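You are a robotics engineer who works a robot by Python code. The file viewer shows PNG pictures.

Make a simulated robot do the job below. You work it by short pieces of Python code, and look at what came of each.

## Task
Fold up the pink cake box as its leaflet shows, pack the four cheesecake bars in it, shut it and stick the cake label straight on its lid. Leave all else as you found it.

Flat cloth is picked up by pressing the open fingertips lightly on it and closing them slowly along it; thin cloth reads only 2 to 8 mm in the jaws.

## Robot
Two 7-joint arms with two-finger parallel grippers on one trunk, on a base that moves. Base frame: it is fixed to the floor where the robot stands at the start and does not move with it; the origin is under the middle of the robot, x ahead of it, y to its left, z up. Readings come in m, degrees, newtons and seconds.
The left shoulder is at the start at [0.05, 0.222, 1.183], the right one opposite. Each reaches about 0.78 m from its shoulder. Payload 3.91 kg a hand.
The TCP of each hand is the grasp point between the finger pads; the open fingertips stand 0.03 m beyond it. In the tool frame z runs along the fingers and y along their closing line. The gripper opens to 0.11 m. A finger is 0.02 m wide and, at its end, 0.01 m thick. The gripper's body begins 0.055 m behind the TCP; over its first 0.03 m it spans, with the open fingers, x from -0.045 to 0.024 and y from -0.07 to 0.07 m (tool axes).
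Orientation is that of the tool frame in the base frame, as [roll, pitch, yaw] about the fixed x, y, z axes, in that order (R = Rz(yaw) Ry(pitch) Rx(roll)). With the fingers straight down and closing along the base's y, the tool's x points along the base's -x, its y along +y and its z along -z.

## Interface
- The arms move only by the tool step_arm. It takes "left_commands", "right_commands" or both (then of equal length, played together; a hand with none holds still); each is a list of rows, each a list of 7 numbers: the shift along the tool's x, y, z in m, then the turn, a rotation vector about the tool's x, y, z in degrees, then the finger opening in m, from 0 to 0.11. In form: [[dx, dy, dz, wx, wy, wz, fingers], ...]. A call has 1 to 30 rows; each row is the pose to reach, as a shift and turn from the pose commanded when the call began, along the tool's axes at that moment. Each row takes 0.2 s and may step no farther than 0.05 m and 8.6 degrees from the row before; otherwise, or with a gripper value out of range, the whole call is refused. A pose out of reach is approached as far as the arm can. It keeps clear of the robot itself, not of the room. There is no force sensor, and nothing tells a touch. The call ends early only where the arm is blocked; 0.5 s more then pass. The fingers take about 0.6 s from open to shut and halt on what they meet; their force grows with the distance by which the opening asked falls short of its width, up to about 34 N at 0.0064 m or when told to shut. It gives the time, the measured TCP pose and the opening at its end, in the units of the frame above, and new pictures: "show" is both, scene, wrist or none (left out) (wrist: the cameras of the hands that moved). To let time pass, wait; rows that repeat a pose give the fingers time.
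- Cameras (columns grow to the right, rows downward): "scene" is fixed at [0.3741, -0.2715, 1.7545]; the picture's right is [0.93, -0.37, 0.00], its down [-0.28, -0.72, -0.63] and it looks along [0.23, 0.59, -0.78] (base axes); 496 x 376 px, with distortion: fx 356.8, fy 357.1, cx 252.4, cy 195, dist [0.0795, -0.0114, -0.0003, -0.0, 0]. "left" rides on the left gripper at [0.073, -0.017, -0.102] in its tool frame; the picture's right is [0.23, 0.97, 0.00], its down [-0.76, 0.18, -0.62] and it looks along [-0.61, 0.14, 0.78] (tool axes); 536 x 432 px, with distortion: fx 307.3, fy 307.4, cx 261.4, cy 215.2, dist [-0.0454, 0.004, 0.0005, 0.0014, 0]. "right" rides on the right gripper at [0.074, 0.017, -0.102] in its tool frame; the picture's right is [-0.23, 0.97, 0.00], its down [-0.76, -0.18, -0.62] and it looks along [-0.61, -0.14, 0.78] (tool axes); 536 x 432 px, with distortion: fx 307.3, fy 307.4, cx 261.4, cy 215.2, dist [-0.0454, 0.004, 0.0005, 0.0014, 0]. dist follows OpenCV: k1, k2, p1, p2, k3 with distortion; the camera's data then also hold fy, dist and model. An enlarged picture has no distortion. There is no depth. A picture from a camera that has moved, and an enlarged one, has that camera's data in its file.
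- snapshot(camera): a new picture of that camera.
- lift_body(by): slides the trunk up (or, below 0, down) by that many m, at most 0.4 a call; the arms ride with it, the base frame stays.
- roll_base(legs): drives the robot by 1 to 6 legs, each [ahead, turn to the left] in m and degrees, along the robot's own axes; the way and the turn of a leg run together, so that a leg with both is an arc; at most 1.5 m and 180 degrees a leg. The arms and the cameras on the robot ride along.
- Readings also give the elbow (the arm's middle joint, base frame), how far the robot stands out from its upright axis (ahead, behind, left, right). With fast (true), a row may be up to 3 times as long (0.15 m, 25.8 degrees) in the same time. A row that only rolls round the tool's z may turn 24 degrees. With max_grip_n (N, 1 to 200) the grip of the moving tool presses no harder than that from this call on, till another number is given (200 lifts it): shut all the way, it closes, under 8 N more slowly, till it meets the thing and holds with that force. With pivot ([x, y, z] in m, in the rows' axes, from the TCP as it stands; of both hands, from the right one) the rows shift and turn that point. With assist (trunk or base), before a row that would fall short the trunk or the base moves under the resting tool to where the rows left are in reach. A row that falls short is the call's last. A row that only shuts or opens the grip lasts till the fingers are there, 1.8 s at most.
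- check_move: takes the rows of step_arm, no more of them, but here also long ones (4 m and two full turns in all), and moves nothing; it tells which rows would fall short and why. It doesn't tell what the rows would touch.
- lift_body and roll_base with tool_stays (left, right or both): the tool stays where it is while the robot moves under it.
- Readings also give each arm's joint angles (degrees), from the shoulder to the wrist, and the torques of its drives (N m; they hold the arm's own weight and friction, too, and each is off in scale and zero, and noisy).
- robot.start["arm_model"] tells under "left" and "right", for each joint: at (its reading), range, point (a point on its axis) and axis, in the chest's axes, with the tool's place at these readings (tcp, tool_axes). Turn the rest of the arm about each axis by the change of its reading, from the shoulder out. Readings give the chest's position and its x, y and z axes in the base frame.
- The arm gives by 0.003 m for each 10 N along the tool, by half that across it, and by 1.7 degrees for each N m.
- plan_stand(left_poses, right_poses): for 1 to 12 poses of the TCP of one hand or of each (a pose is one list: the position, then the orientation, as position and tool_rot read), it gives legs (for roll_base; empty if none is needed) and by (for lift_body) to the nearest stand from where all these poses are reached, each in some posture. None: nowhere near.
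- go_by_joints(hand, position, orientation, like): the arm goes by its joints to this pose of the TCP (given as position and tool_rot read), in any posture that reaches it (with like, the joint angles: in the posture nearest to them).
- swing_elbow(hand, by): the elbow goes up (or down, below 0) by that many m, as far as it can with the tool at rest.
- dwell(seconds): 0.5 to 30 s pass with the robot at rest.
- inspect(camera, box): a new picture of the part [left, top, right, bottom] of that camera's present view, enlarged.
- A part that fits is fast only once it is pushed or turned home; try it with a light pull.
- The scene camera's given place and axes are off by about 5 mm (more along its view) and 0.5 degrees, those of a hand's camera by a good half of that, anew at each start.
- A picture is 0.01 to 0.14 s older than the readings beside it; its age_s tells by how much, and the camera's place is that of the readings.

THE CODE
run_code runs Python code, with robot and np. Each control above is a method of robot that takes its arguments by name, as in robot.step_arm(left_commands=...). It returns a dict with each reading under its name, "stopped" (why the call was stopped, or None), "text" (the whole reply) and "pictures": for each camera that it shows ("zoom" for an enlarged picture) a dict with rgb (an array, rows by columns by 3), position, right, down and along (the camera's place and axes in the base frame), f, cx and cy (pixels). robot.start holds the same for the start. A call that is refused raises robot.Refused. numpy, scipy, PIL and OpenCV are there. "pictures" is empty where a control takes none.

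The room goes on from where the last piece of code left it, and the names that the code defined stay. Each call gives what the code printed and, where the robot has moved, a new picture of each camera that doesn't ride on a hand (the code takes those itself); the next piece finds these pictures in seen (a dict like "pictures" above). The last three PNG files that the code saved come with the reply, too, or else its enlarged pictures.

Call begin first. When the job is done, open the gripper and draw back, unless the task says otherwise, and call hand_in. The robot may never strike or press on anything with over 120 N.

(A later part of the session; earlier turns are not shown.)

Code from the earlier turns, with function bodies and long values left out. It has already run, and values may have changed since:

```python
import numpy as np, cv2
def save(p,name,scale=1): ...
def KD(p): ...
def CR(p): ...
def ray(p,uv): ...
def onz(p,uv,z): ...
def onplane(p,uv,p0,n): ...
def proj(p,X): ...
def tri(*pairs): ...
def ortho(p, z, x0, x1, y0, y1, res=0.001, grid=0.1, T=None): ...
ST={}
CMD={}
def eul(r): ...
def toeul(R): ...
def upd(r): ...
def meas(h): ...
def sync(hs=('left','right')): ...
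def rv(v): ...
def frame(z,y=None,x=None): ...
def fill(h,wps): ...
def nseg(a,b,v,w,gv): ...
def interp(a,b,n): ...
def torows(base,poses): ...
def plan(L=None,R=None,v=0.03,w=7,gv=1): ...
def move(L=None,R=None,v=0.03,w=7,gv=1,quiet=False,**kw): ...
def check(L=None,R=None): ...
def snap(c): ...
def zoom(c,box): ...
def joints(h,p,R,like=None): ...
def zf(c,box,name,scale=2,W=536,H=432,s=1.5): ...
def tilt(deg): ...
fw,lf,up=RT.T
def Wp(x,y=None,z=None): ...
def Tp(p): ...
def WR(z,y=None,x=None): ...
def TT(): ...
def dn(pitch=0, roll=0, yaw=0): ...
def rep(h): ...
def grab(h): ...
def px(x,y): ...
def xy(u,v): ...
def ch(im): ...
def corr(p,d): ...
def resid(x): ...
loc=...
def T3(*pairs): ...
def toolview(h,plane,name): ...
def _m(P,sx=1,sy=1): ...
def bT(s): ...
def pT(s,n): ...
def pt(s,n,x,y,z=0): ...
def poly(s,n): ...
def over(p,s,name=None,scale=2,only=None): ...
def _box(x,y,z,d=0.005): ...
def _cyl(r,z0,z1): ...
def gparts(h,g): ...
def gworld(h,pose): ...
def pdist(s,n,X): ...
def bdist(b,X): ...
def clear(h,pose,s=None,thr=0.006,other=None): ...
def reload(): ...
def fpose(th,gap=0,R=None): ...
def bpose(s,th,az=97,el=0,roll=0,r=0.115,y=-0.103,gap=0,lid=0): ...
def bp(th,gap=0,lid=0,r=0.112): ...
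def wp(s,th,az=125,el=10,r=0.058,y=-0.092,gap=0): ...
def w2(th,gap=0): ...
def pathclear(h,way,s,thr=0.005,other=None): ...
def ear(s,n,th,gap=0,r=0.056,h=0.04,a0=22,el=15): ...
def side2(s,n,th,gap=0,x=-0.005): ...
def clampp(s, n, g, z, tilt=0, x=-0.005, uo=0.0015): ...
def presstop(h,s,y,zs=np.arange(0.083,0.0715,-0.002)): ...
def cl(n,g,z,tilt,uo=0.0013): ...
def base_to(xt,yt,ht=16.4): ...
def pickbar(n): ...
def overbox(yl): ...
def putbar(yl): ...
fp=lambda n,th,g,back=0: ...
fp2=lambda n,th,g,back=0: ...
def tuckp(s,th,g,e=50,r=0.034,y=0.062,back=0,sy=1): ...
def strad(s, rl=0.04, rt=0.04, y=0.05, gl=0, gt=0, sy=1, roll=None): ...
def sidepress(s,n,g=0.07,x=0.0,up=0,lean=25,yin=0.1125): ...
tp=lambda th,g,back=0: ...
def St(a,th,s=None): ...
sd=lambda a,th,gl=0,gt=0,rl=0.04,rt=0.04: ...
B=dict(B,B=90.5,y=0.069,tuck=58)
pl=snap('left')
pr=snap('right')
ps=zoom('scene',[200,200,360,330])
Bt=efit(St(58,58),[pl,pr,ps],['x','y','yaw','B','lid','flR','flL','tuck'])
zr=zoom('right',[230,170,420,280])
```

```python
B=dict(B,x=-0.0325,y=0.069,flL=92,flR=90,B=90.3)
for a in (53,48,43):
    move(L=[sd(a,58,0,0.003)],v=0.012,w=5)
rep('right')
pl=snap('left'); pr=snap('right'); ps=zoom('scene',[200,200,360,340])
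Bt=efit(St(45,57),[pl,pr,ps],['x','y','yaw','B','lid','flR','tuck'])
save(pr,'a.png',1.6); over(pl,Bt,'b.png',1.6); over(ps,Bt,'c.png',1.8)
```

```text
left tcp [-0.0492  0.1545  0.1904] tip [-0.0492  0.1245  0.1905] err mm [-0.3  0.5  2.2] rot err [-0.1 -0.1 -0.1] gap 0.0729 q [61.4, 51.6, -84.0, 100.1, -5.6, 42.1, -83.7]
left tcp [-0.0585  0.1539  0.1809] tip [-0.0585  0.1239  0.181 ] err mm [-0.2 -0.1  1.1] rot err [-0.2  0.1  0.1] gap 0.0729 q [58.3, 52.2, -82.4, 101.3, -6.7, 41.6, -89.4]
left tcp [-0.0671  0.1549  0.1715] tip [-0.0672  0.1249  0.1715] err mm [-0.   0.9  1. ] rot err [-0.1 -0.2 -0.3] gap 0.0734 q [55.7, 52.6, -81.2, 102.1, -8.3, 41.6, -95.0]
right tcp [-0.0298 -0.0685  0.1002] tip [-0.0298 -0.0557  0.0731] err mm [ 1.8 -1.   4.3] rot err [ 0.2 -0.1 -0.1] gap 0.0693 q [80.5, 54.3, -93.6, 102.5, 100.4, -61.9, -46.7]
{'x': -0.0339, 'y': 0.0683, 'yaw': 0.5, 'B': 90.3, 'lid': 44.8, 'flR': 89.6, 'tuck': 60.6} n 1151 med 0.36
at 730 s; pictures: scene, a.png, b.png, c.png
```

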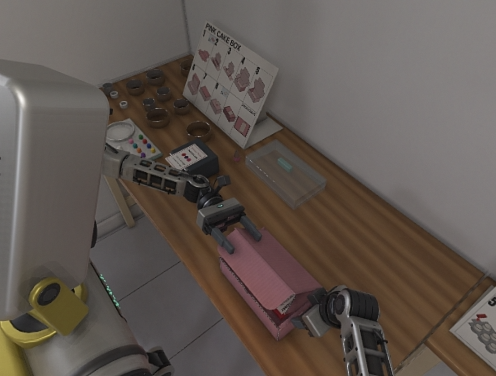

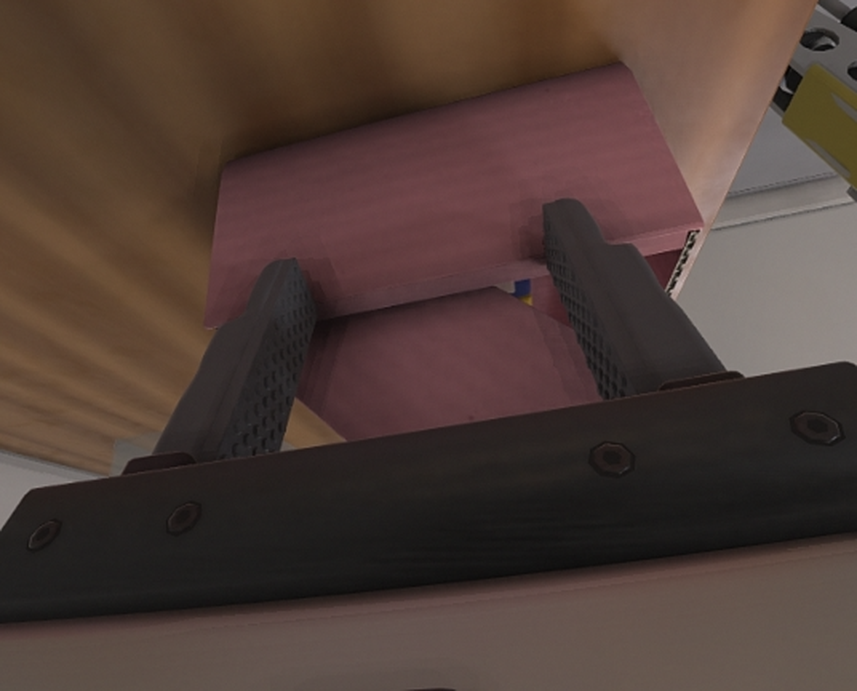

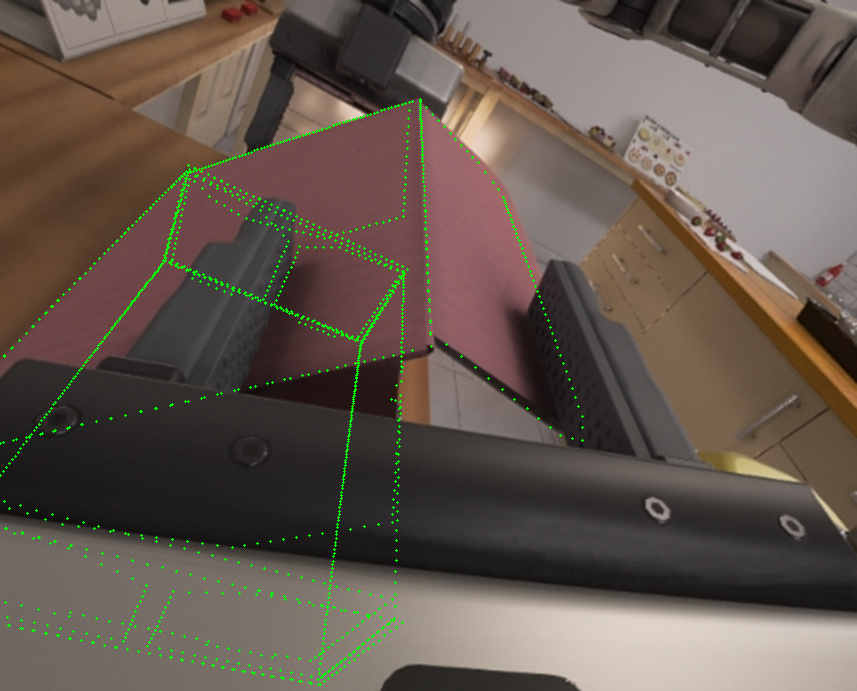

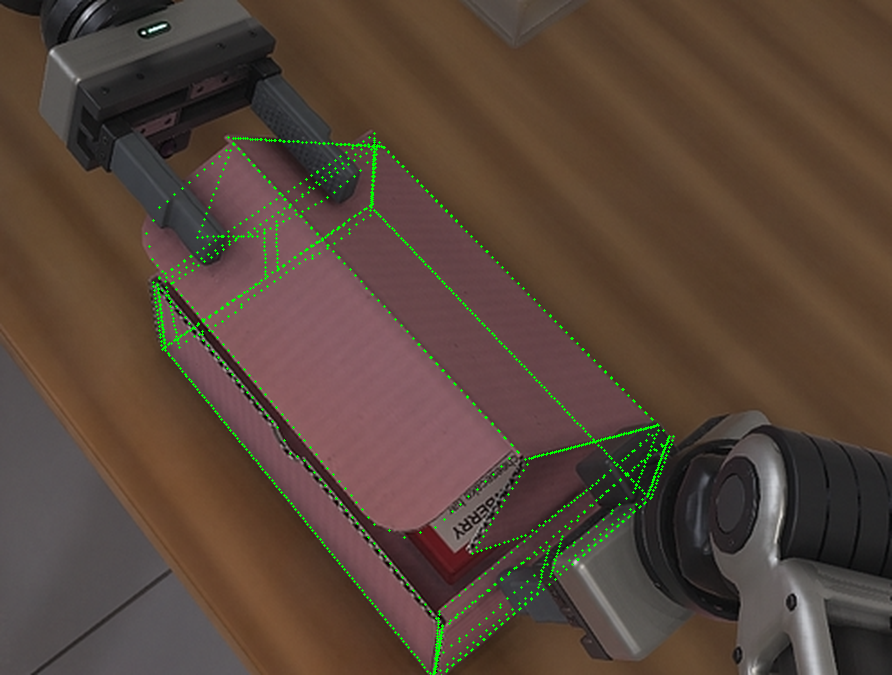

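```python
B=dict(B,x=-0.0333,y=0.0688,yaw=0.3)
move(L=[sd(38,58,0,0.003),sd(35,58,0,0.003)],v=0.012,w=5)
print([round(sd(34,t)[2],4) for t in (58,68,78,88,96,104)])
move(L=[sd(34.5,60),sd(34,70),sd(34,80),sd(34,89)],v=0.012,w=5); rest(0.5); rep('left'); rep('right')
pl=snap('left'); pr=snap('right'); ps=zoom('scene',[200,200,360,340])
Bt=efit(St(36,85),[pl,pr,ps],['x','y','yaw','B','lid','tuck'])
print('alpha',180-Bt['B']-Bt['lid'])
over(pl,Bt,'b.png',1.6); over(ps,Bt,'c.png',1.8)
```

```text
left tcp [-0.0798  0.1545  0.1562] tip [-0.0797  0.1245  0.1562] err mm [0.6 1.  1.9] rot err [-0.1 -0.2 -0.1] gap 0.0734 q [50.7, 53.1, -78.8, 103.5, -10.2, 40.5, -104.5]
[np.float64(0.0712), np.float64(0.0677), np.float64(0.0637), np.float64(0.0593), np.float64(0.0554), np.float64(0.0512)]
left tcp [-0.0794  0.1535  0.1439] tip [-0.0794  0.1235  0.1438] err mm [-1.6 -0.1  1.7] rot err [ 0.2  0.5 -0.4] gap 0.059 q [48.0, 51.8, -76.2, 101.6, -13.3, 42.0, -121.1]
left tcp [-0.0795  0.1535  0.1436] tip [-0.0795  0.1235  0.1435] err mm [-1.7 -0.1  1.4] rot err [ 0.2  0.4 -0.4] gap 0.0588 q [48.0, 51.7, -76.2, 101.6, -13.3, 42.0, -121.1]
right tcp [-0.0299 -0.0686  0.1003] tip [-0.0298 -0.0558  0.0731] err mm [ 1.7 -1.1  4.4] rot err [ 0.1 -0.  -0.3] gap 0.0693 q [80.7, 54.4, -93.5, 102.6, 100.4, -62.0, -46.4]
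{'x': -0.0336, 'y': 0.0689, 'yaw': 0.1, 'B': 90.3, 'lid': 56.2, 'tuck': 83.1} n 1236 med 0.37
alpha 33.50719873047013
at 733 s; pictures: scene, b.png, c.png
```

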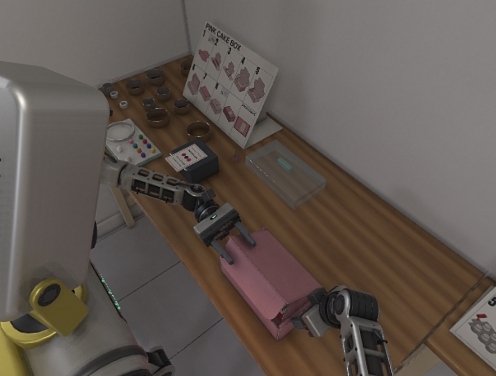

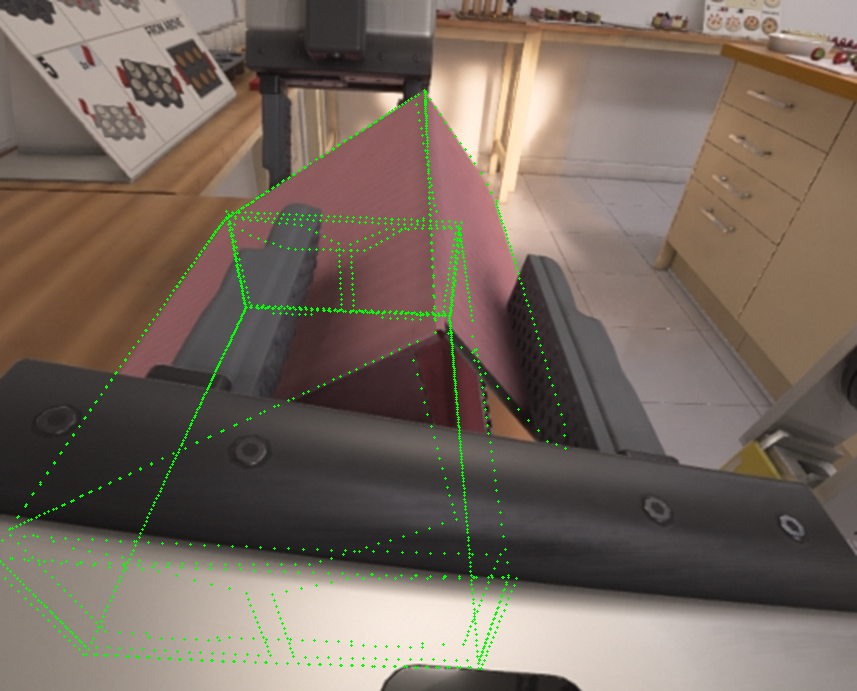

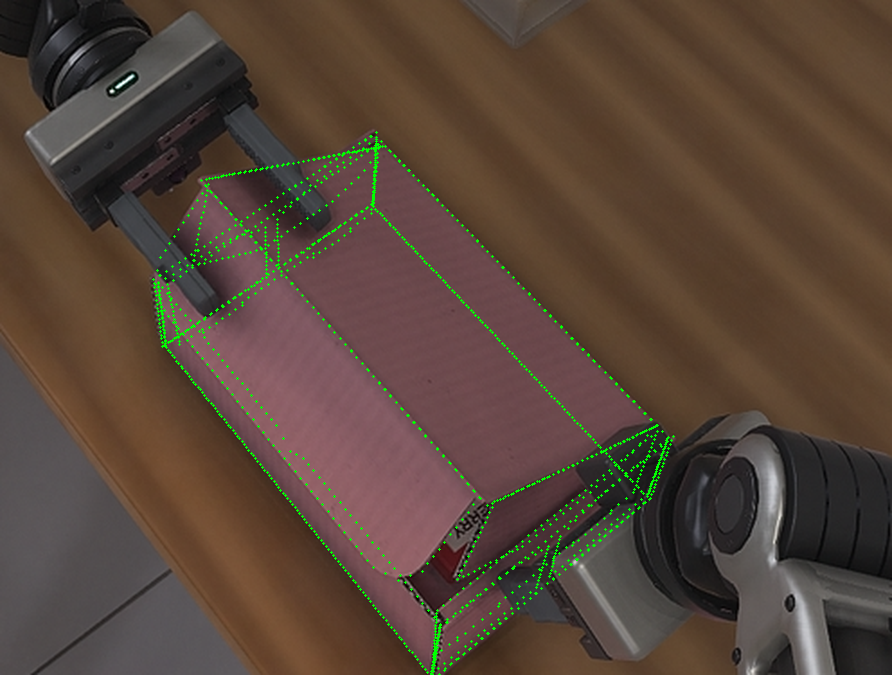

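```python
def look(guess,keys=('x','y','yaw','B','lid','tuck')):
    global pl,pr,ps,Bt
    pl=snap('left'); pr=snap('right'); ps=zoom('scene',[200,200,360,340])
    Bt=efit(guess,[pl,pr,ps],list(keys))
    t=pt(Bt,'tuck',0.365,0,-0.00125)-loc(Bt,0,0,0); f=pt(Bt,'F',-0.149,0.05,0.00125)-loc(Bt,0,0,0)
    print('alpha %.1f'%(180-Bt['B']-Bt['lid']),'tip',t,'wall',f)
move(L=[sd(33.5,98),sd(33,106)],v=0.012,w=5); rest(0.5); rep('left'); rep('right')
look(St(32,100))
over(pl,Bt,'b.png',1.6); over(ps,Bt,'c.png',1.8)
```

```text
left tcp [-0.0766  0.1559  0.139 ] tip [-0.0766  0.1259  0.139 ] err mm [-1.4  2.3  2. ] rot err [-0.   0.1 -0.2] gap 0.0503 q [45.3, 50.8, -73.2, 100.2, -15.7, 43.1, -129.7]
left tcp [-0.0765  0.1558  0.1389] tip [-0.0765  0.1258  0.1389] err mm [-1.3  2.3  1.9] rot err [-0.   0.1 -0.2] gap 0.0503 q [45.3, 50.8, -73.2, 100.2, -15.7, 43.1, -129.7]
right tcp [-0.0295 -0.0684  0.1001] tip [-0.0293 -0.0557  0.0729] err mm [ 2.1 -1.   4.2] rot err [ 0.1 -0.5 -0.1] gap 0.0694 q [80.7, 54.5, -93.6, 103.0, 99.9, -61.7, -46.3]
{'x': -0.0286, 'y': 0.069, 'yaw': -1.8, 'B': 90.2, 'lid': 58.5, 'tuck': 90.1} n 1124 med 0.37
alpha 31.3 tip [-0.0865  0.0027  0.096 ] wall [-0.0725  0.0522  0.0748]
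at 734 s; pictures: scene, b.png, c.png
```

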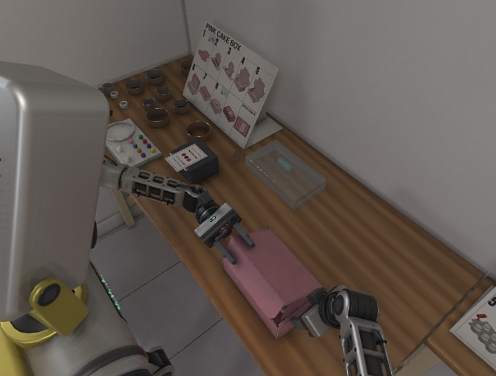

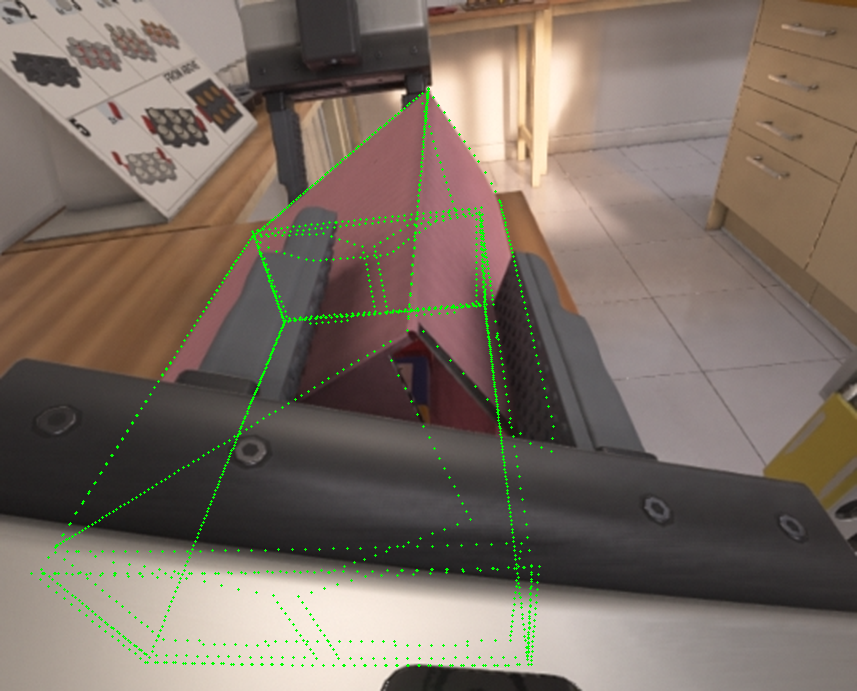

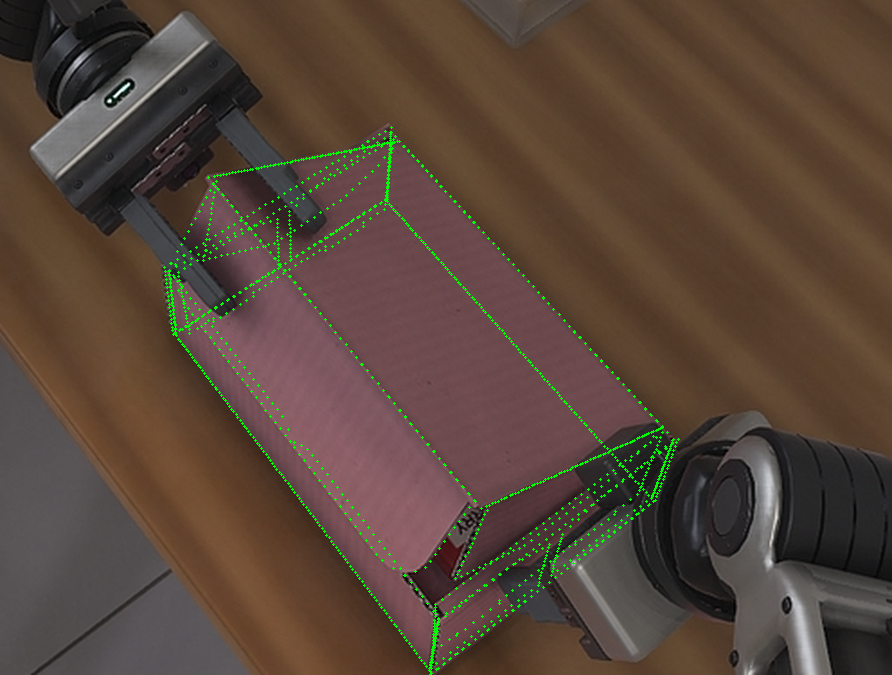

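```python
def contacts(s,h='left',pose=None):
    p,R=meas(h) if pose is None else pose[:2]; g=ST[h+'_finger_gap'] if pose is None else pose[2]; out=[]
    for d in (0.028,-0.018):
        for sg,n in ((-1,'lid'),(1,'tuck')):
            E=Tp(p+R@np.array([-0.0105,sg*g/2,d])); T=pT(s,n); L=(E-T[:3,3])@T[:3,:3]
            out.append('%s r %.1f y %.0f gap %.1f'%(n,abs(L[0]-0.298)*1000,L[1]*1000,(-L[2]-0.00125)*1000))
    print(out)
contacts(Bt)
zl=zoom('left',[170,130,370,290]); 
B2=efit(Bt,[pl,zl,pr,ps],['x','y','yaw','B','lid','tuck']); contacts(B2)
over(zl,B2,'a.png',1.5); over(pr,B2,'b.png',1.6)
```

```text
['lid r 32.1 y 58 gap 0.6', 'tuck r 37.3 y 57 gap -1.7', 'lid r 30.8 y 104 gap -0.2', 'tuck r 38.1 y 103 gap -0.5']
{'x': -0.0286, 'y': 0.069, 'yaw': -1.7, 'B': 90.3, 'lid': 58.5, 'tuck': 90.3} n 1185 med 0.36
['lid r 32.1 y 58 gap 0.8', 'tuck r 37.1 y 57 gap -1.6', 'lid r 30.8 y 104 gap -0.0', 'tuck r 37.9 y 103 gap -0.4']
at 734 s; pictures: a.png, b.png
```

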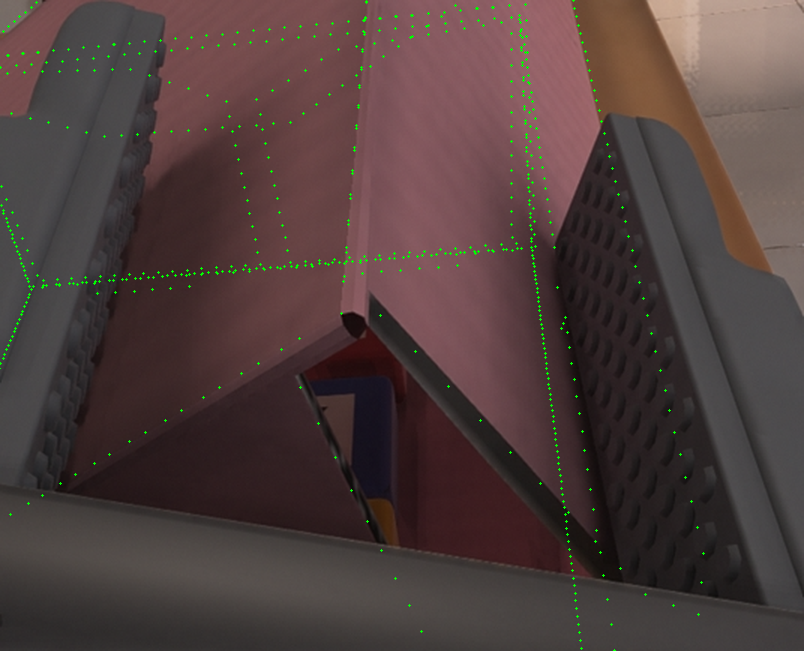

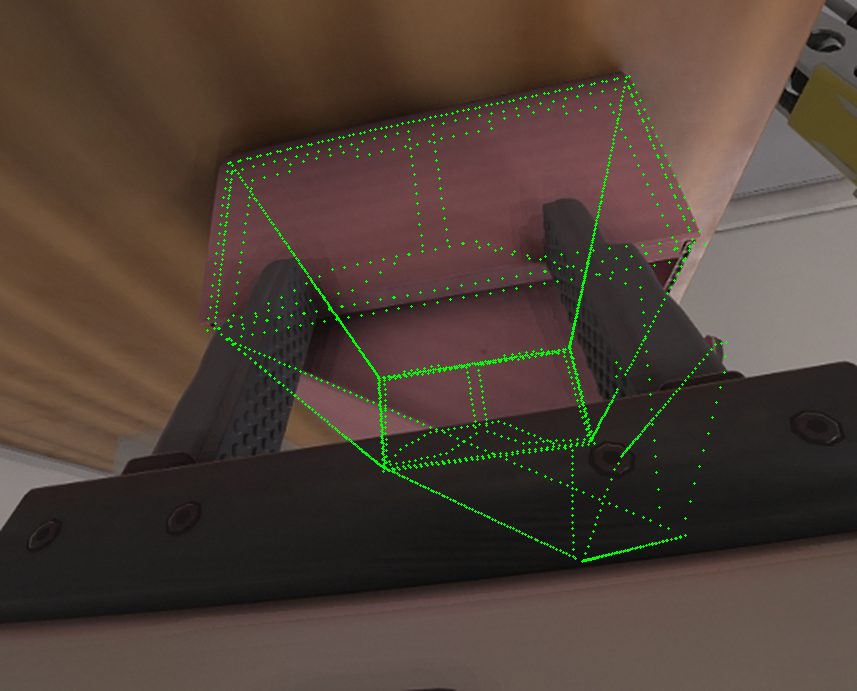

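```python
B=dict(B2)
sd=lambda a,th,gl=-0.0015,gt=-0.0015,rl=0.04,rt=0.04,y=0.055: strad(St(a,th),y=y,gl=gl,gt=gt,rl=rl,rt=rt)
move(L=[sd(32,80,rl=0.032,rt=0.038),sd(33,70,rl=0.033,rt=0.038),sd(34,58,gt=0.002,rl=0.035,rt=0.039),sd(35,55,gt=0.003,rl=0.043,rt=0.039,y=0.045)],v=0.01,w=5); rest(0.5)
rep('right')
look(St(35,60)); contacts(Bt)
B=dict(B,x=Bt['x'],y=Bt['y'],yaw=Bt['yaw'])
c_=CMD['right']
move(R=[(c_[0]+0.010*up,None,None)],v=0.01)
move(R=[sidepress(B,'R',0.10,up=0.003,yin=0.1145)],v=0.01)
pr=snap('right'); Bq=efit(Bt,[pr],['x','y','yaw'],only=['sR','tR','base','F'])
over(pr,Bq,'a.png',1.6); over(pl,Bt,'b.png',1.6); over(ps,Bt,'c.png',1.8)
```

```text
left tcp [-0.0713  0.146   0.1562] tip [-0.0721  0.116   0.1561] err mm [-0.1  0.6  2.3] rot err [0.2 0.3 0.1] gap 0.0748 q [54.6, 50.5, -82.0, 100.4, -9.2, 42.2, -100.0]
right tcp [-0.0297 -0.0689  0.1001] tip [-0.0294 -0.0562  0.0729] err mm [ 1.9 -1.4  4.2] rot err [ 0.  -0.5 -0.3] gap 0.0695 q [80.6, 54.6, -93.6, 103.1, 99.7, -61.5, -46.2]
{'x': -0.0272, 'y': 0.0682, 'yaw': -2.0, 'B': 91.0, 'lid': 53.8, 'tuck': 59.9} n 1139 med 0.40
alpha 35.2 tip [-0.1076  0.0037  0.1342] wall [-0.0724  0.0525  0.0748]
['lid r 41.1 y 48 gap -0.5', 'tuck r 38.7 y 48 gap 8.3', 'lid r 40.8 y 94 gap -0.6', 'tuck r 38.8 y 94 gap 8.6']
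right tcp [-0.0318 -0.0685  0.1057] tip [-0.0319 -0.0559  0.0785] err mm [-0.2 -1.  -0.2] rot err [-0.2  0.1 -0.1] gap 0.0694 q [81.3, 54.7, -93.2, 103.5, 100.3, -62.9, -45.8]
right tcp [-0.0317 -0.0691  0.1074] tip [-0.0312 -0.0565  0.0802] err mm [ 0.2 -0.6  1.5] rot err [-0.2  0.  -0.1] gap 0.0996 q [81.3, 55.0, -93.3, 104.0, 99.4, -62.2, -43.3]
{'x': -0.0274, 'y': 0.0655, 'yaw': -2.3} n 143 med 0.04
at 738 s; pictures: scene, a.png, b.png, c.png
```

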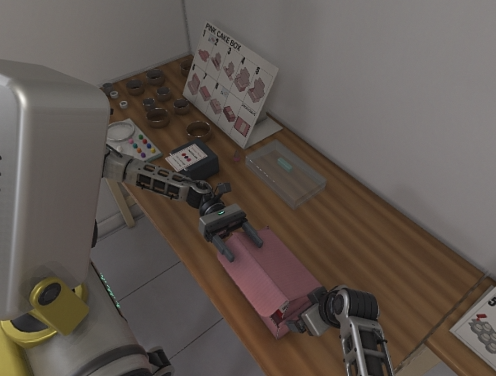

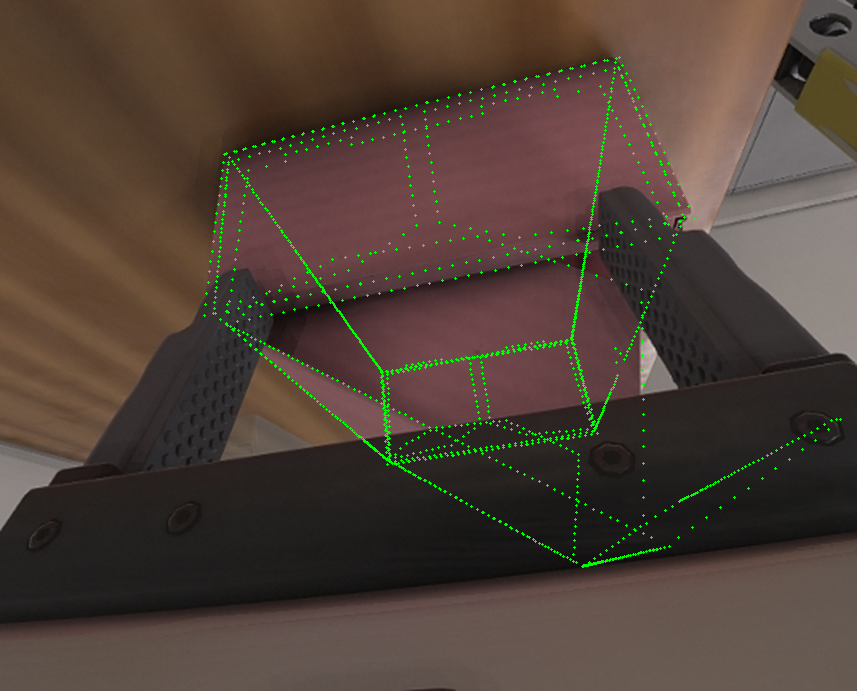

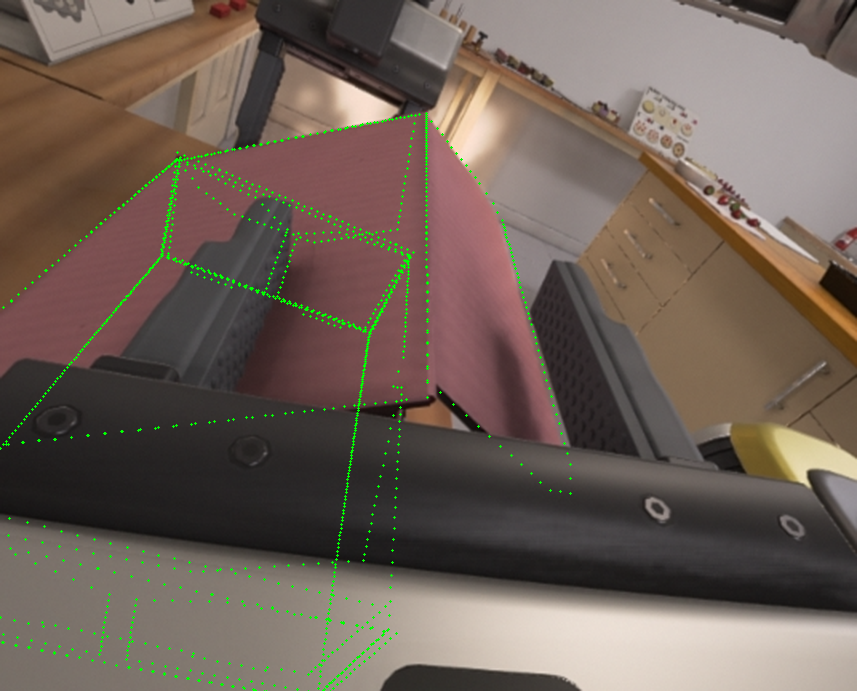

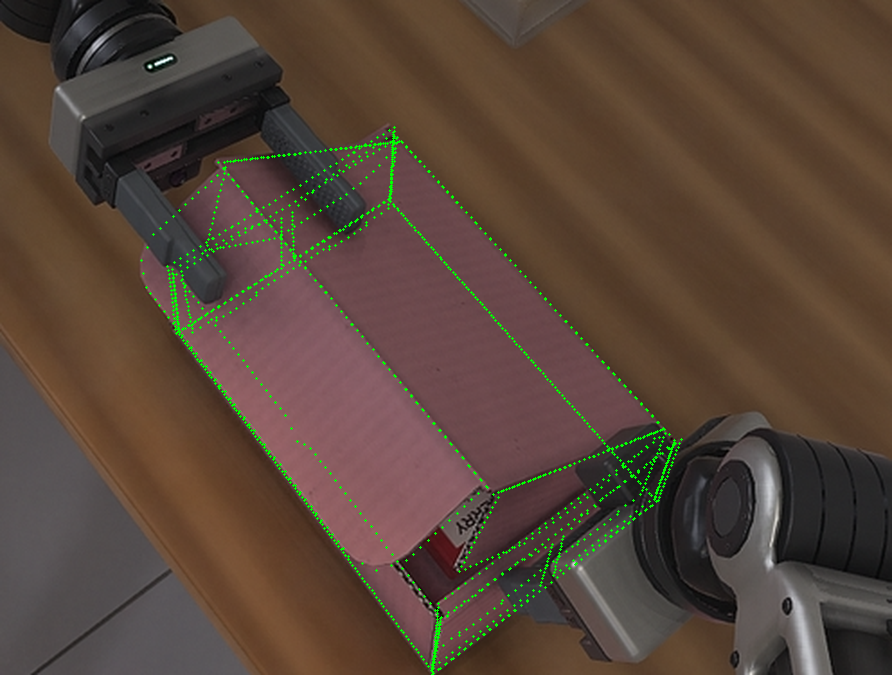

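```python
B=dict(B,x=-0.0275,y=0.0678,yaw=-2.1,B=90.5)
for u_ in (-0.002,-0.006,-0.011):
    move(R=[sidepress(B,'R',0.10,up=u_,yin=0.114)],v=0.01)
sd=lambda a,th,gl=-0.0015,gt=-0.0015,rl=0.0415,rt=0.039,y=0.045: strad(St(a,th),y=y,gl=gl,gt=gt,rl=rl,rt=rt)
move(L=[sd(35,60),sd(35,71,gl=-0.002),sd(34.5,81,gl=-0.003),sd(34,90,gl=-0.004,gt=-0.002)],v=0.01,w=5); rest(0.5); rep('right')
look(St(33,87)); contacts(Bt)
over(pl,Bt,'b.png',1.6); over(ps,Bt,'c.png',1.8)
```

```text
right tcp [-0.0307 -0.0679  0.1037] tip [-0.0303 -0.0553  0.0765] err mm [1.8 0.4 2.5] rot err [-0.2  0.   0. ] gap 0.0996 q [80.8, 54.9, -93.4, 103.8, 99.2, -61.8, -43.6]
right tcp [-0.0308 -0.0683  0.0996] tip [-0.0303 -0.0557  0.0724] err mm [1.7 0.  2.4] rot err [-0.2 -0.1 -0.1] gap 0.0997 q [80.5, 54.9, -93.5, 103.7, 99.0, -61.5, -43.7]
right tcp [-0.0308 -0.0683  0.0993] tip [-0.0305 -0.0556  0.0721] err mm [1.7 0.  7.1] rot err [0.  0.2 0.2] gap 0.0997 q [80.2, 54.9, -93.3, 103.4, 99.2, -61.3, -44.1]
left tcp [-0.0694  0.1451  0.1416] tip [-0.0705  0.1151  0.1417] err mm [-1.7  0.8  1.8] rot err [-0.1 -0.  -0.1] gap 0.0544 q [49.1, 48.1, -76.4, 97.0, -14.4, 45.1, -117.6]
right tcp [-0.0307 -0.068   0.0991] tip [-0.0302 -0.0551  0.072 ] err mm [1.8 0.3 6.9] rot err [ 0.5 -0.  -0.1] gap 0.0996 q [80.0, 55.0, -93.2, 103.4, 99.4, -61.0, -44.3]
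{'x': -0.0276, 'y': 0.0694, 'yaw': -2.2, 'B': 90.6, 'lid': 57.5, 'tuck': 84.3} n 1154 med 0.26
alpha 31.8 tip [-0.0923  0.0036  0.1015] wall [-0.0721  0.0528  0.0748]
['lid r 39.2 y 46 gap 0.6', 'tuck r 32.8 y 46 gap -1.7', 'lid r 39.4 y 92 gap 0.6', 'tuck r 32.8 y 92 gap -1.9']
at 742 s; pictures: scene, b.png, c.png
```

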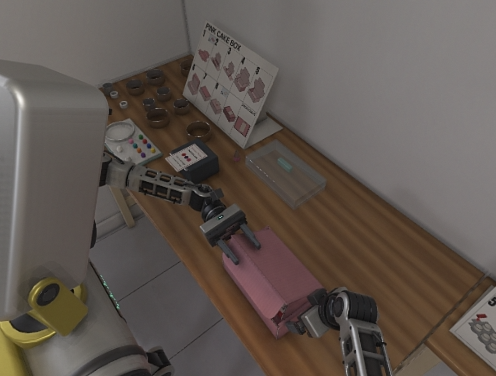

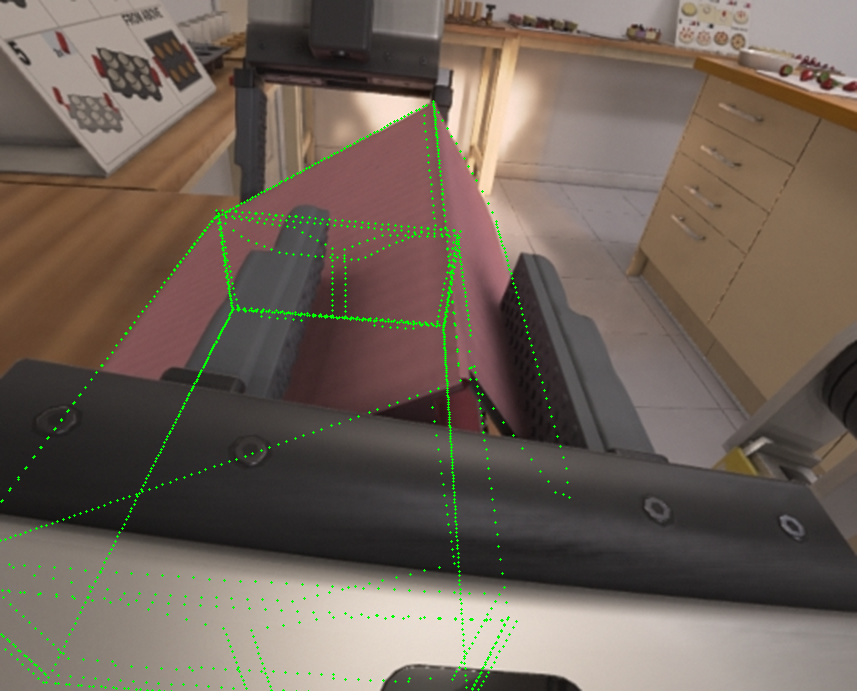

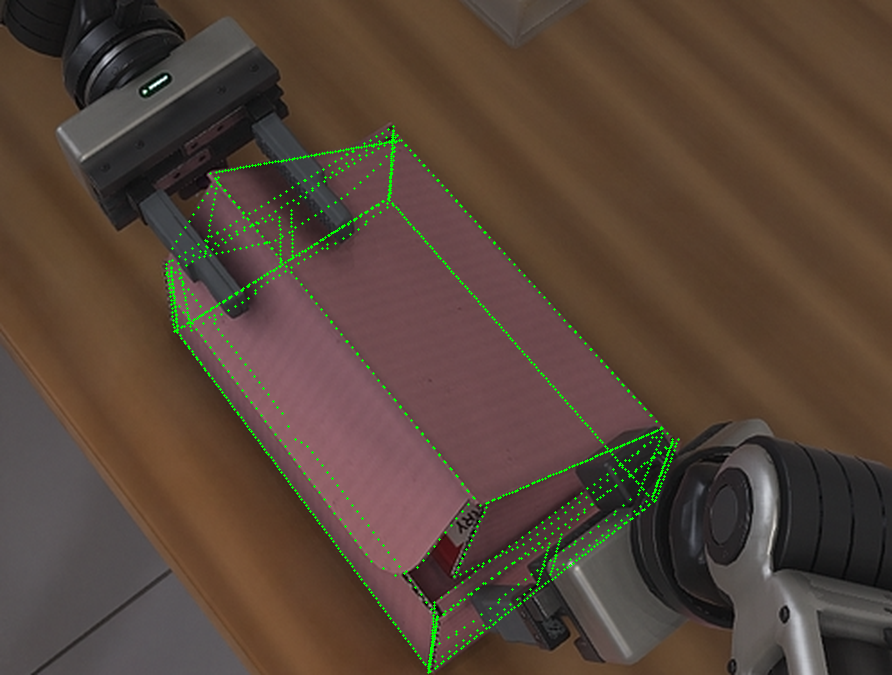

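```python
B=dict(B,x=-0.0276,y=0.0685,yaw=-2.15,B=90.6)
sd=lambda a,th,gl=-0.003,gt=-0.0035,rl=0.0395,rt=0.0335,y=0.045: strad(St(a,th),y=y,gl=gl,gt=gt,rl=rl,rt=rt)
print(CMD['left'][2],[round(sd(32,t)[2],4) for t in (84,92,100,104)])
move(L=[sd(32,92),sd(32,100)],v=0.01,w=5); rest(0.5); rep('right')
look(St(31,97)); contacts(Bt)
over(pl,Bt,'b.png',1.6); over(ps,Bt,'c.png',1.8)
```

```text
0.054540122845479565 [np.float64(0.0517), np.float64(0.048), np.float64(0.0441), np.float64(0.042)]
left tcp [-0.0689  0.145   0.1384] tip [-0.0701  0.1151  0.1385] err mm [-2.6  0.   1.1] rot err [-0.1  0.3 -0.3] gap 0.0442 q [48.1, 47.6, -75.2, 96.1, -15.7, 46.0, -121.4]
right tcp [-0.0307 -0.0695  0.0995] tip [-0.0298 -0.0566  0.0724] err mm [ 1.8 -1.2  7.3] rot err [ 0.4 -0.7 -0.3] gap 0.0996 q [79.9, 55.3, -93.3, 103.8, 98.6, -60.3, -44.0]
{'x': -0.0251, 'y': 0.0695, 'yaw': -3.2, 'B': 90.2, 'lid': 59.6, 'tuck': 91.5} n 1176 med 0.32
alpha 30.2 tip [-0.0853  0.0048  0.0922] wall [-0.0712  0.054   0.0748]
['lid r 33.4 y 45 gap -2.1', 'tuck r 30.6 y 45 gap -1.3', 'lid r 33.0 y 91 gap -2.4', 'tuck r 31.0 y 91 gap -0.9']
at 743 s; pictures: scene, b.png, c.png
```

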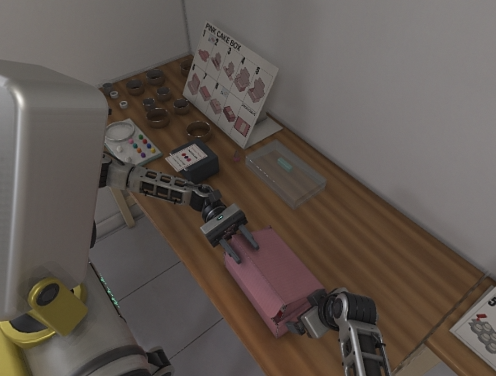

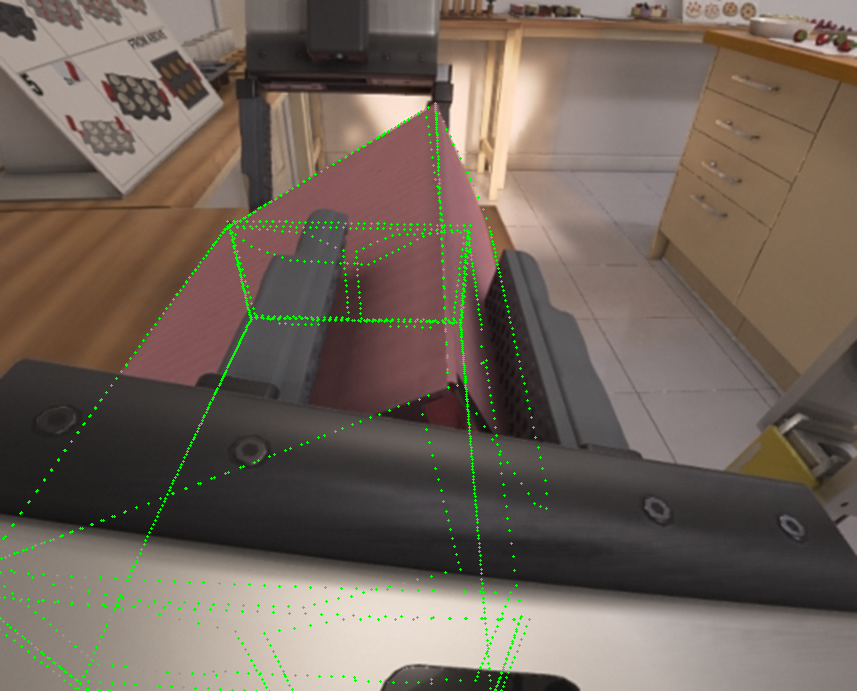

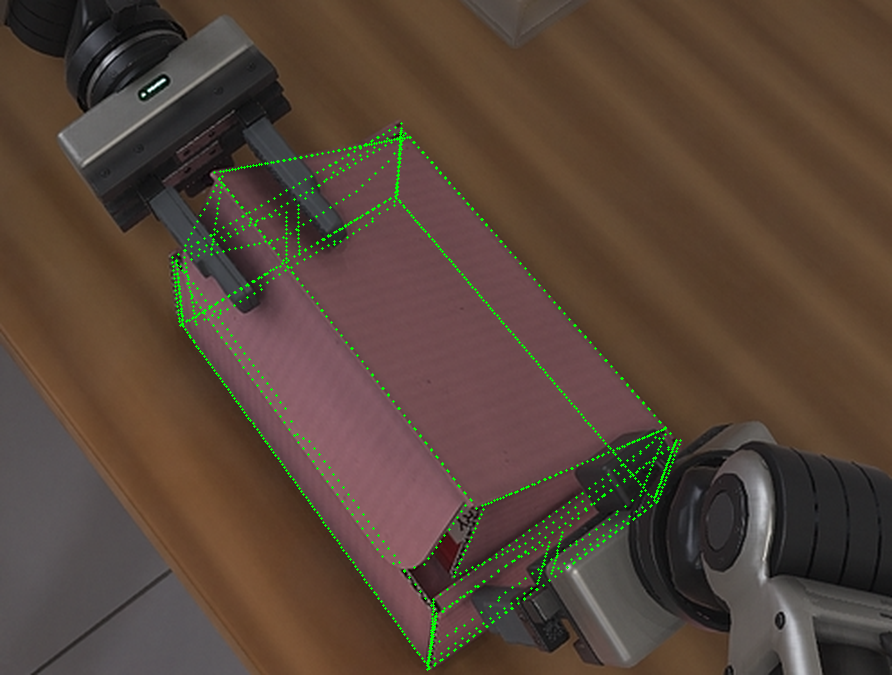

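```python
B=dict(B,x=-0.0255,y=0.0688,yaw=-3.1,B=90.4)
sd=lambda a,th,gl=-0.0015,gt=-0.0015,rl=0.04,rt=0.04,y=0.05: strad(St(a,th),y=y,gl=gl,gt=gt,rl=rl,rt=rt)
move(L=[sd(31,82,rl=0.034,rt=0.031),sd(32,71,rl=0.035,rt=0.033),sd(34,58,gt=0.002,rl=0.037,rt=0.037),sd(36,55,gt=0.002,rl=0.04,rt=0.043)],v=0.01,w=5); rest(0.5)
c_=CMD['right']
move(R=[(c_[0]+0.012*up,None,None),(c_[0]+0.04*up-0.02*lf,None,None)],v=0.012)
look(St(36,60)); contacts(Bt)
src='''
def backstop(s,gap=0.0,z=0.035,y=0.04,g=0.09,pitch=0):
    return tip(loc(s,0.0773+0.0105+gap,y,z),lR(s,dn(pitch,0,180)),g)
'''
open('/workdir/b.py','a').write(src); exec(src)
s_=St(36,60,dict(B,x=Bt['x'],y=Bt['y'],yaw=Bt['yaw']))
R1=lR(s_,dn(0,10,130))
W1=tip(loc(s_,0.04,-0.16,0.15),R1,0.09); W2=tip(loc(s_,0.11,-0.08,0.13),lR(s_,dn(0,0,180)),0.09); W3=backstop(s_,0.02,z=0.11); W4=backstop(s_,0.012); W5=backstop(s_,0.0)
way=interp(CMD['right'],W1,3)+interp(W1,W2,3)+interp(W2,W3,3)+[W4,W5]
for w_,(q,e) in zip(way,simq('right',way)): print(q,e,clear('right',w_,s_,thr=0.012,other=CMD['left']),armclear('right',q,s_))
check(R=[W1,W2,W3,W4,W5])
```

```text
left tcp [-0.0704  0.1519  0.1558] tip [-0.072   0.1219  0.1558] err mm [-2.1  0.6 -0. ] rot err [ 0.   0.3 -0. ] gap 0.0746 q [54.1, 50.1, -80.6, 98.4, -10.7, 45.6, -100.7]
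right tcp [-0.0318 -0.0877  0.1329] tip [-0.0311 -0.0751  0.1057] err mm [0.7 0.6 0.7] rot err [-0.1 -0.4 -0.2] gap 0.0996 q [83.0, 58.7, -90.6, 105.1, 102.0, -66.0, -45.3]
{'x': -0.0246, 'y': 0.0694, 'yaw': -3.3, 'B': 90.4, 'lid': 54.1, 'tuck': 65.3} n 1272 med 0.28
alpha 35.5 tip [-0.1035  0.006   0.1297] wall [-0.0711  0.0542  0.0748]
['lid r 38.5 y 52 gap 0.1', 'tuck r 40.1 y 51 gap 12.2', 'lid r 38.4 y 98 gap -0.0', 'tuck r 40.2 y 97 gap 12.2']
[ 82.  55. -85. 101. 100. -75. -56.] 0.0 [] (array([-0.232, -0.352,  0.332]), [])
[ 84.  51. -84.  98.  97. -81. -68.] 0.0 [] (array([-0.215, -0.339,  0.338]), [])
[ 89.  49. -86.  96.  96. -85. -79.] 0.0 [] (array([-0.207, -0.331,  0.354]), [])
[ 90.  40. -89.  87.  95. -86. -96.] 0.0 [] (array([-0.177, -0.296,  0.357]), [])
[  91.   31.  -91.   78.   94.  -87. -113.] 0.0 [] (array([-0.152, -0.256,  0.361]), [])
[  91.   22.  -93.   67.   91.  -88. -131.] 0.0 [] (array([-0.134, -0.213,  0.361]), [])
[  90.   15.  -92.   63.   91.  -88. -129.] 0.0 [] (array([-0.125, -0.177,  0.356]), [])
[  89.    8.  -92.   57.   90.  -88. -128.] 0.0 [] (array([-0.121, -0.141,  0.351]), [])
[  87.   -0.  -91.   48.   88.  -88. -128.] 0.0 [] (array([-0.121, -0.1  ,  0.341]), [])
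[  79.   -1.  -91.   47.   82.  -82. -128.] 0.0 [] (array([-0.126, -0.094,  0.3  ]), [])
[  78.    2.  -90.   53.   81.  -82. -125.] 0.0 ['f+/B 0.5', 'f+/lid 1.0', 'f-/B 0.5', 'f-/lid 1.0', 'f-/flL 8.0', 'f-/tL 10.5', 'f-/iL 10.5'] (array([-0.126, -0.11 ,  0.295]), [])
every row is in reach
at 747 s; pictures: scene, 967_zoom.png
```

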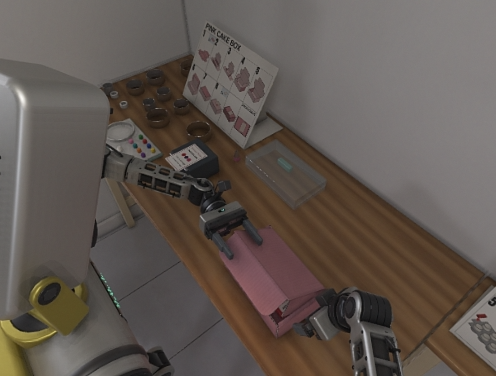

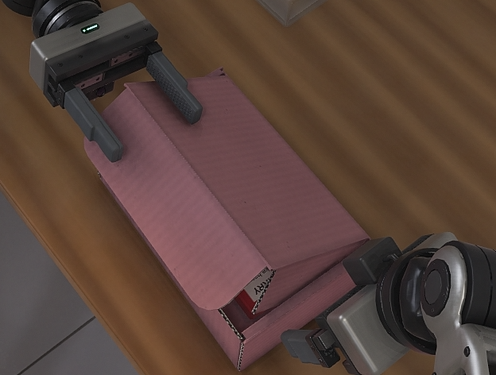

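```python
B=dict(B,x=Bt['x'],y=0.0688,yaw=Bt['yaw'],tuck=65)
move(R=[W1,W2,W3],v=0.025); move(R=[W4],v=0.015); rep('left')
look(St(35.5,65)); contacts(Bt)
over(pr,Bt,'a.png',1.6); over(pl,Bt,'b.png',1.6); over(ps,Bt,'c.png',1.4)
```

```text
right tcp [0.0871 0.1028 0.1404] tip [0.0871 0.1027 0.1104] err mm [ 1.7 -0.2  0.4] rot err [-0.2  0.  -0.2] gap 0.0897 q [87.9, -0.6, -92.4, 47.0, 90.0, -87.0, -128.6]
right tcp [0.0797 0.1023 0.0648] tip [0.0797 0.1021 0.0348] err mm [ 2.3 -1.2 -0.2] rot err [-0.2  0.  -0.2] gap 0.0897 q [81.0, -1.2, -96.3, 46.1, 87.6, -79.6, -128.4]
left tcp [-0.0677  0.1515  0.1573] tip [-0.0694  0.1215  0.1573] err mm [0.6 0.2 1.5] rot err [-0.   0.3 -0.1] gap 0.0747 q [54.6, 50.0, -81.6, 98.1, -9.9, 45.6, -101.5]
{'x': -0.0227, 'y': 0.0708, 'yaw': -3.4, 'B': 91.8, 'lid': 52.8, 'tuck': 65.1} n 706 med 0.07
alpha 35.5 tip [-0.1055  0.0062  0.1296] wall [-0.0711  0.0543  0.0748]
['lid r 38.5 y 50 gap 0.1', 'tuck r 40.0 y 50 gap 12.1', 'lid r 38.4 y 96 gap 0.0', 'tuck r 40.1 y 96 gap 12.2']
at 753 s; pictures: scene, a.png, b.png, c.png
```

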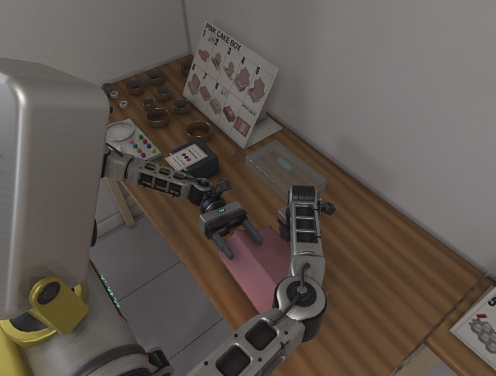

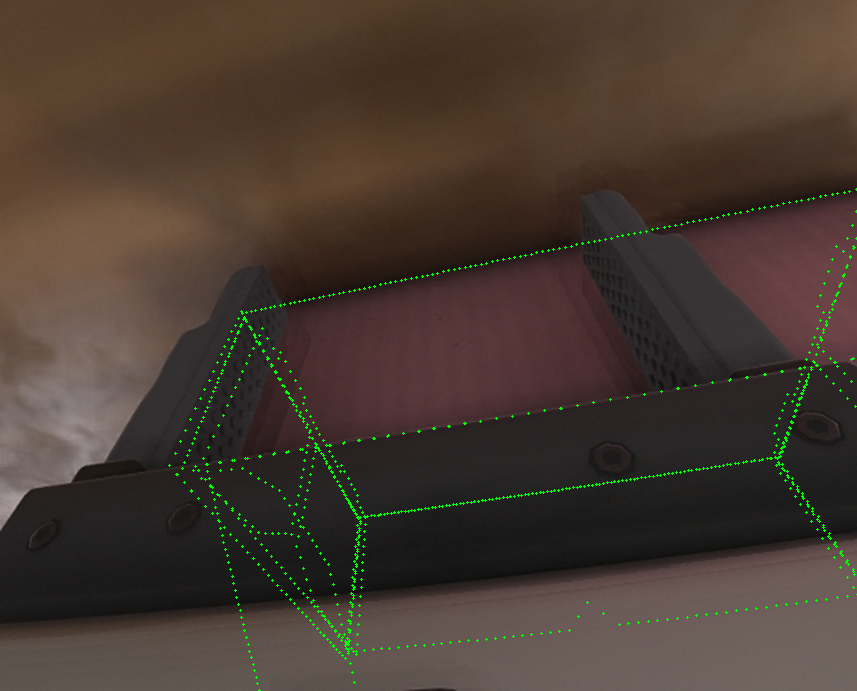

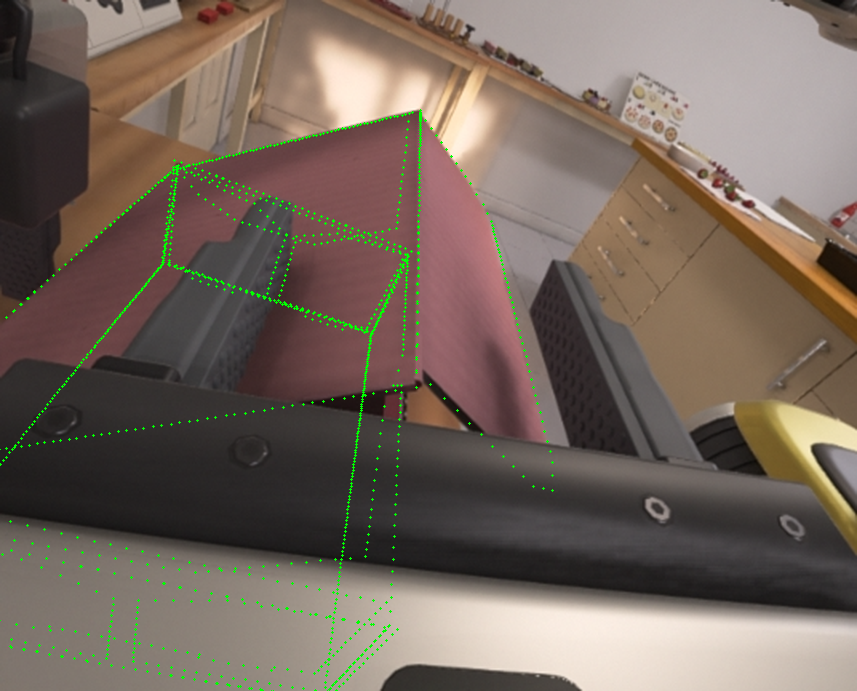

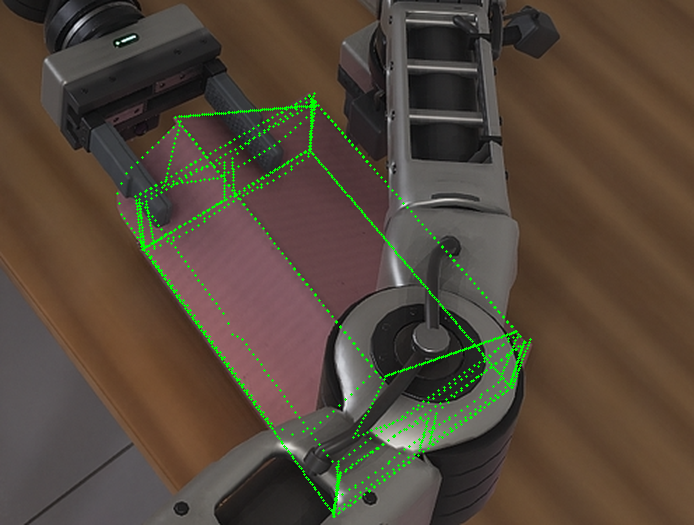

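```python
B=dict(B,x=-0.0242,y=0.0692,yaw=-3.35,B=90.5)
move(R=[backstop(B,-0.0025)],v=0.008)
sd=lambda a,th,gl=-0.0005,gt=-0.0025,rl=0.039,rt=0.042,y=0.05: strad(St(a,th),y=y,gl=gl,gt=gt,rl=rl,rt=rt)
move(L=[sd(35.5,64,gt=0),sd(35,73,gt=-0.001),sd(34.5,82),sd(34,90,gt=-0.0035)],v=0.01,w=5); rest(0.5); rep('right')
look(St(33,88),keys=('x','yaw','lid','tuck')); contacts(Bt)
over(pr,Bt,'a.png',1.2); over(pl,Bt,'b.png',1.6); over(ps,Bt,'c.png',1.4)
```

```text
right tcp [0.0648 0.1029 0.0649] tip [0.0648 0.1028 0.0349] err mm [ 1.5 -1.3 -0.1] rot err [-0.2 -0.1 -0.3] gap 0.0897 q [81.2, 1.6, -96.4, 53.0, 86.7, -79.5, -124.0]
left tcp [-0.065   0.1515  0.1399] tip [-0.0669  0.1216  0.1398] err mm [-1.  -0.2 -0.2] rot err [ 0.2  0.4 -0.3] gap 0.0568 q [48.5, 47.7, -74.8, 94.8, -16.4, 48.4, -123.3]
right tcp [0.0648 0.1032 0.0649] tip [0.0648 0.1032 0.0349] err mm [ 1.5 -0.9 -0.1] rot err [-0.1  0.  -0.2] gap 0.0897 q [81.2, 1.5, -96.4, 52.8, 86.8, -79.5, -124.1]
{'x': -0.0236, 'yaw': -3.4, 'lid': 56.3, 'tuck': 88.5} n 706 med 0.22
alpha 33.2 tip [-0.0875  0.0052  0.1023] wall [-0.071   0.0543  0.0748]
['lid r 38.1 y 52 gap 0.1', 'tuck r 40.7 y 52 gap -2.6', 'lid r 38.2 y 98 gap 0.4', 'tuck r 40.5 y 98 gap -2.7']
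at 756 s; pictures: scene, a.png, b.png, c.png
```

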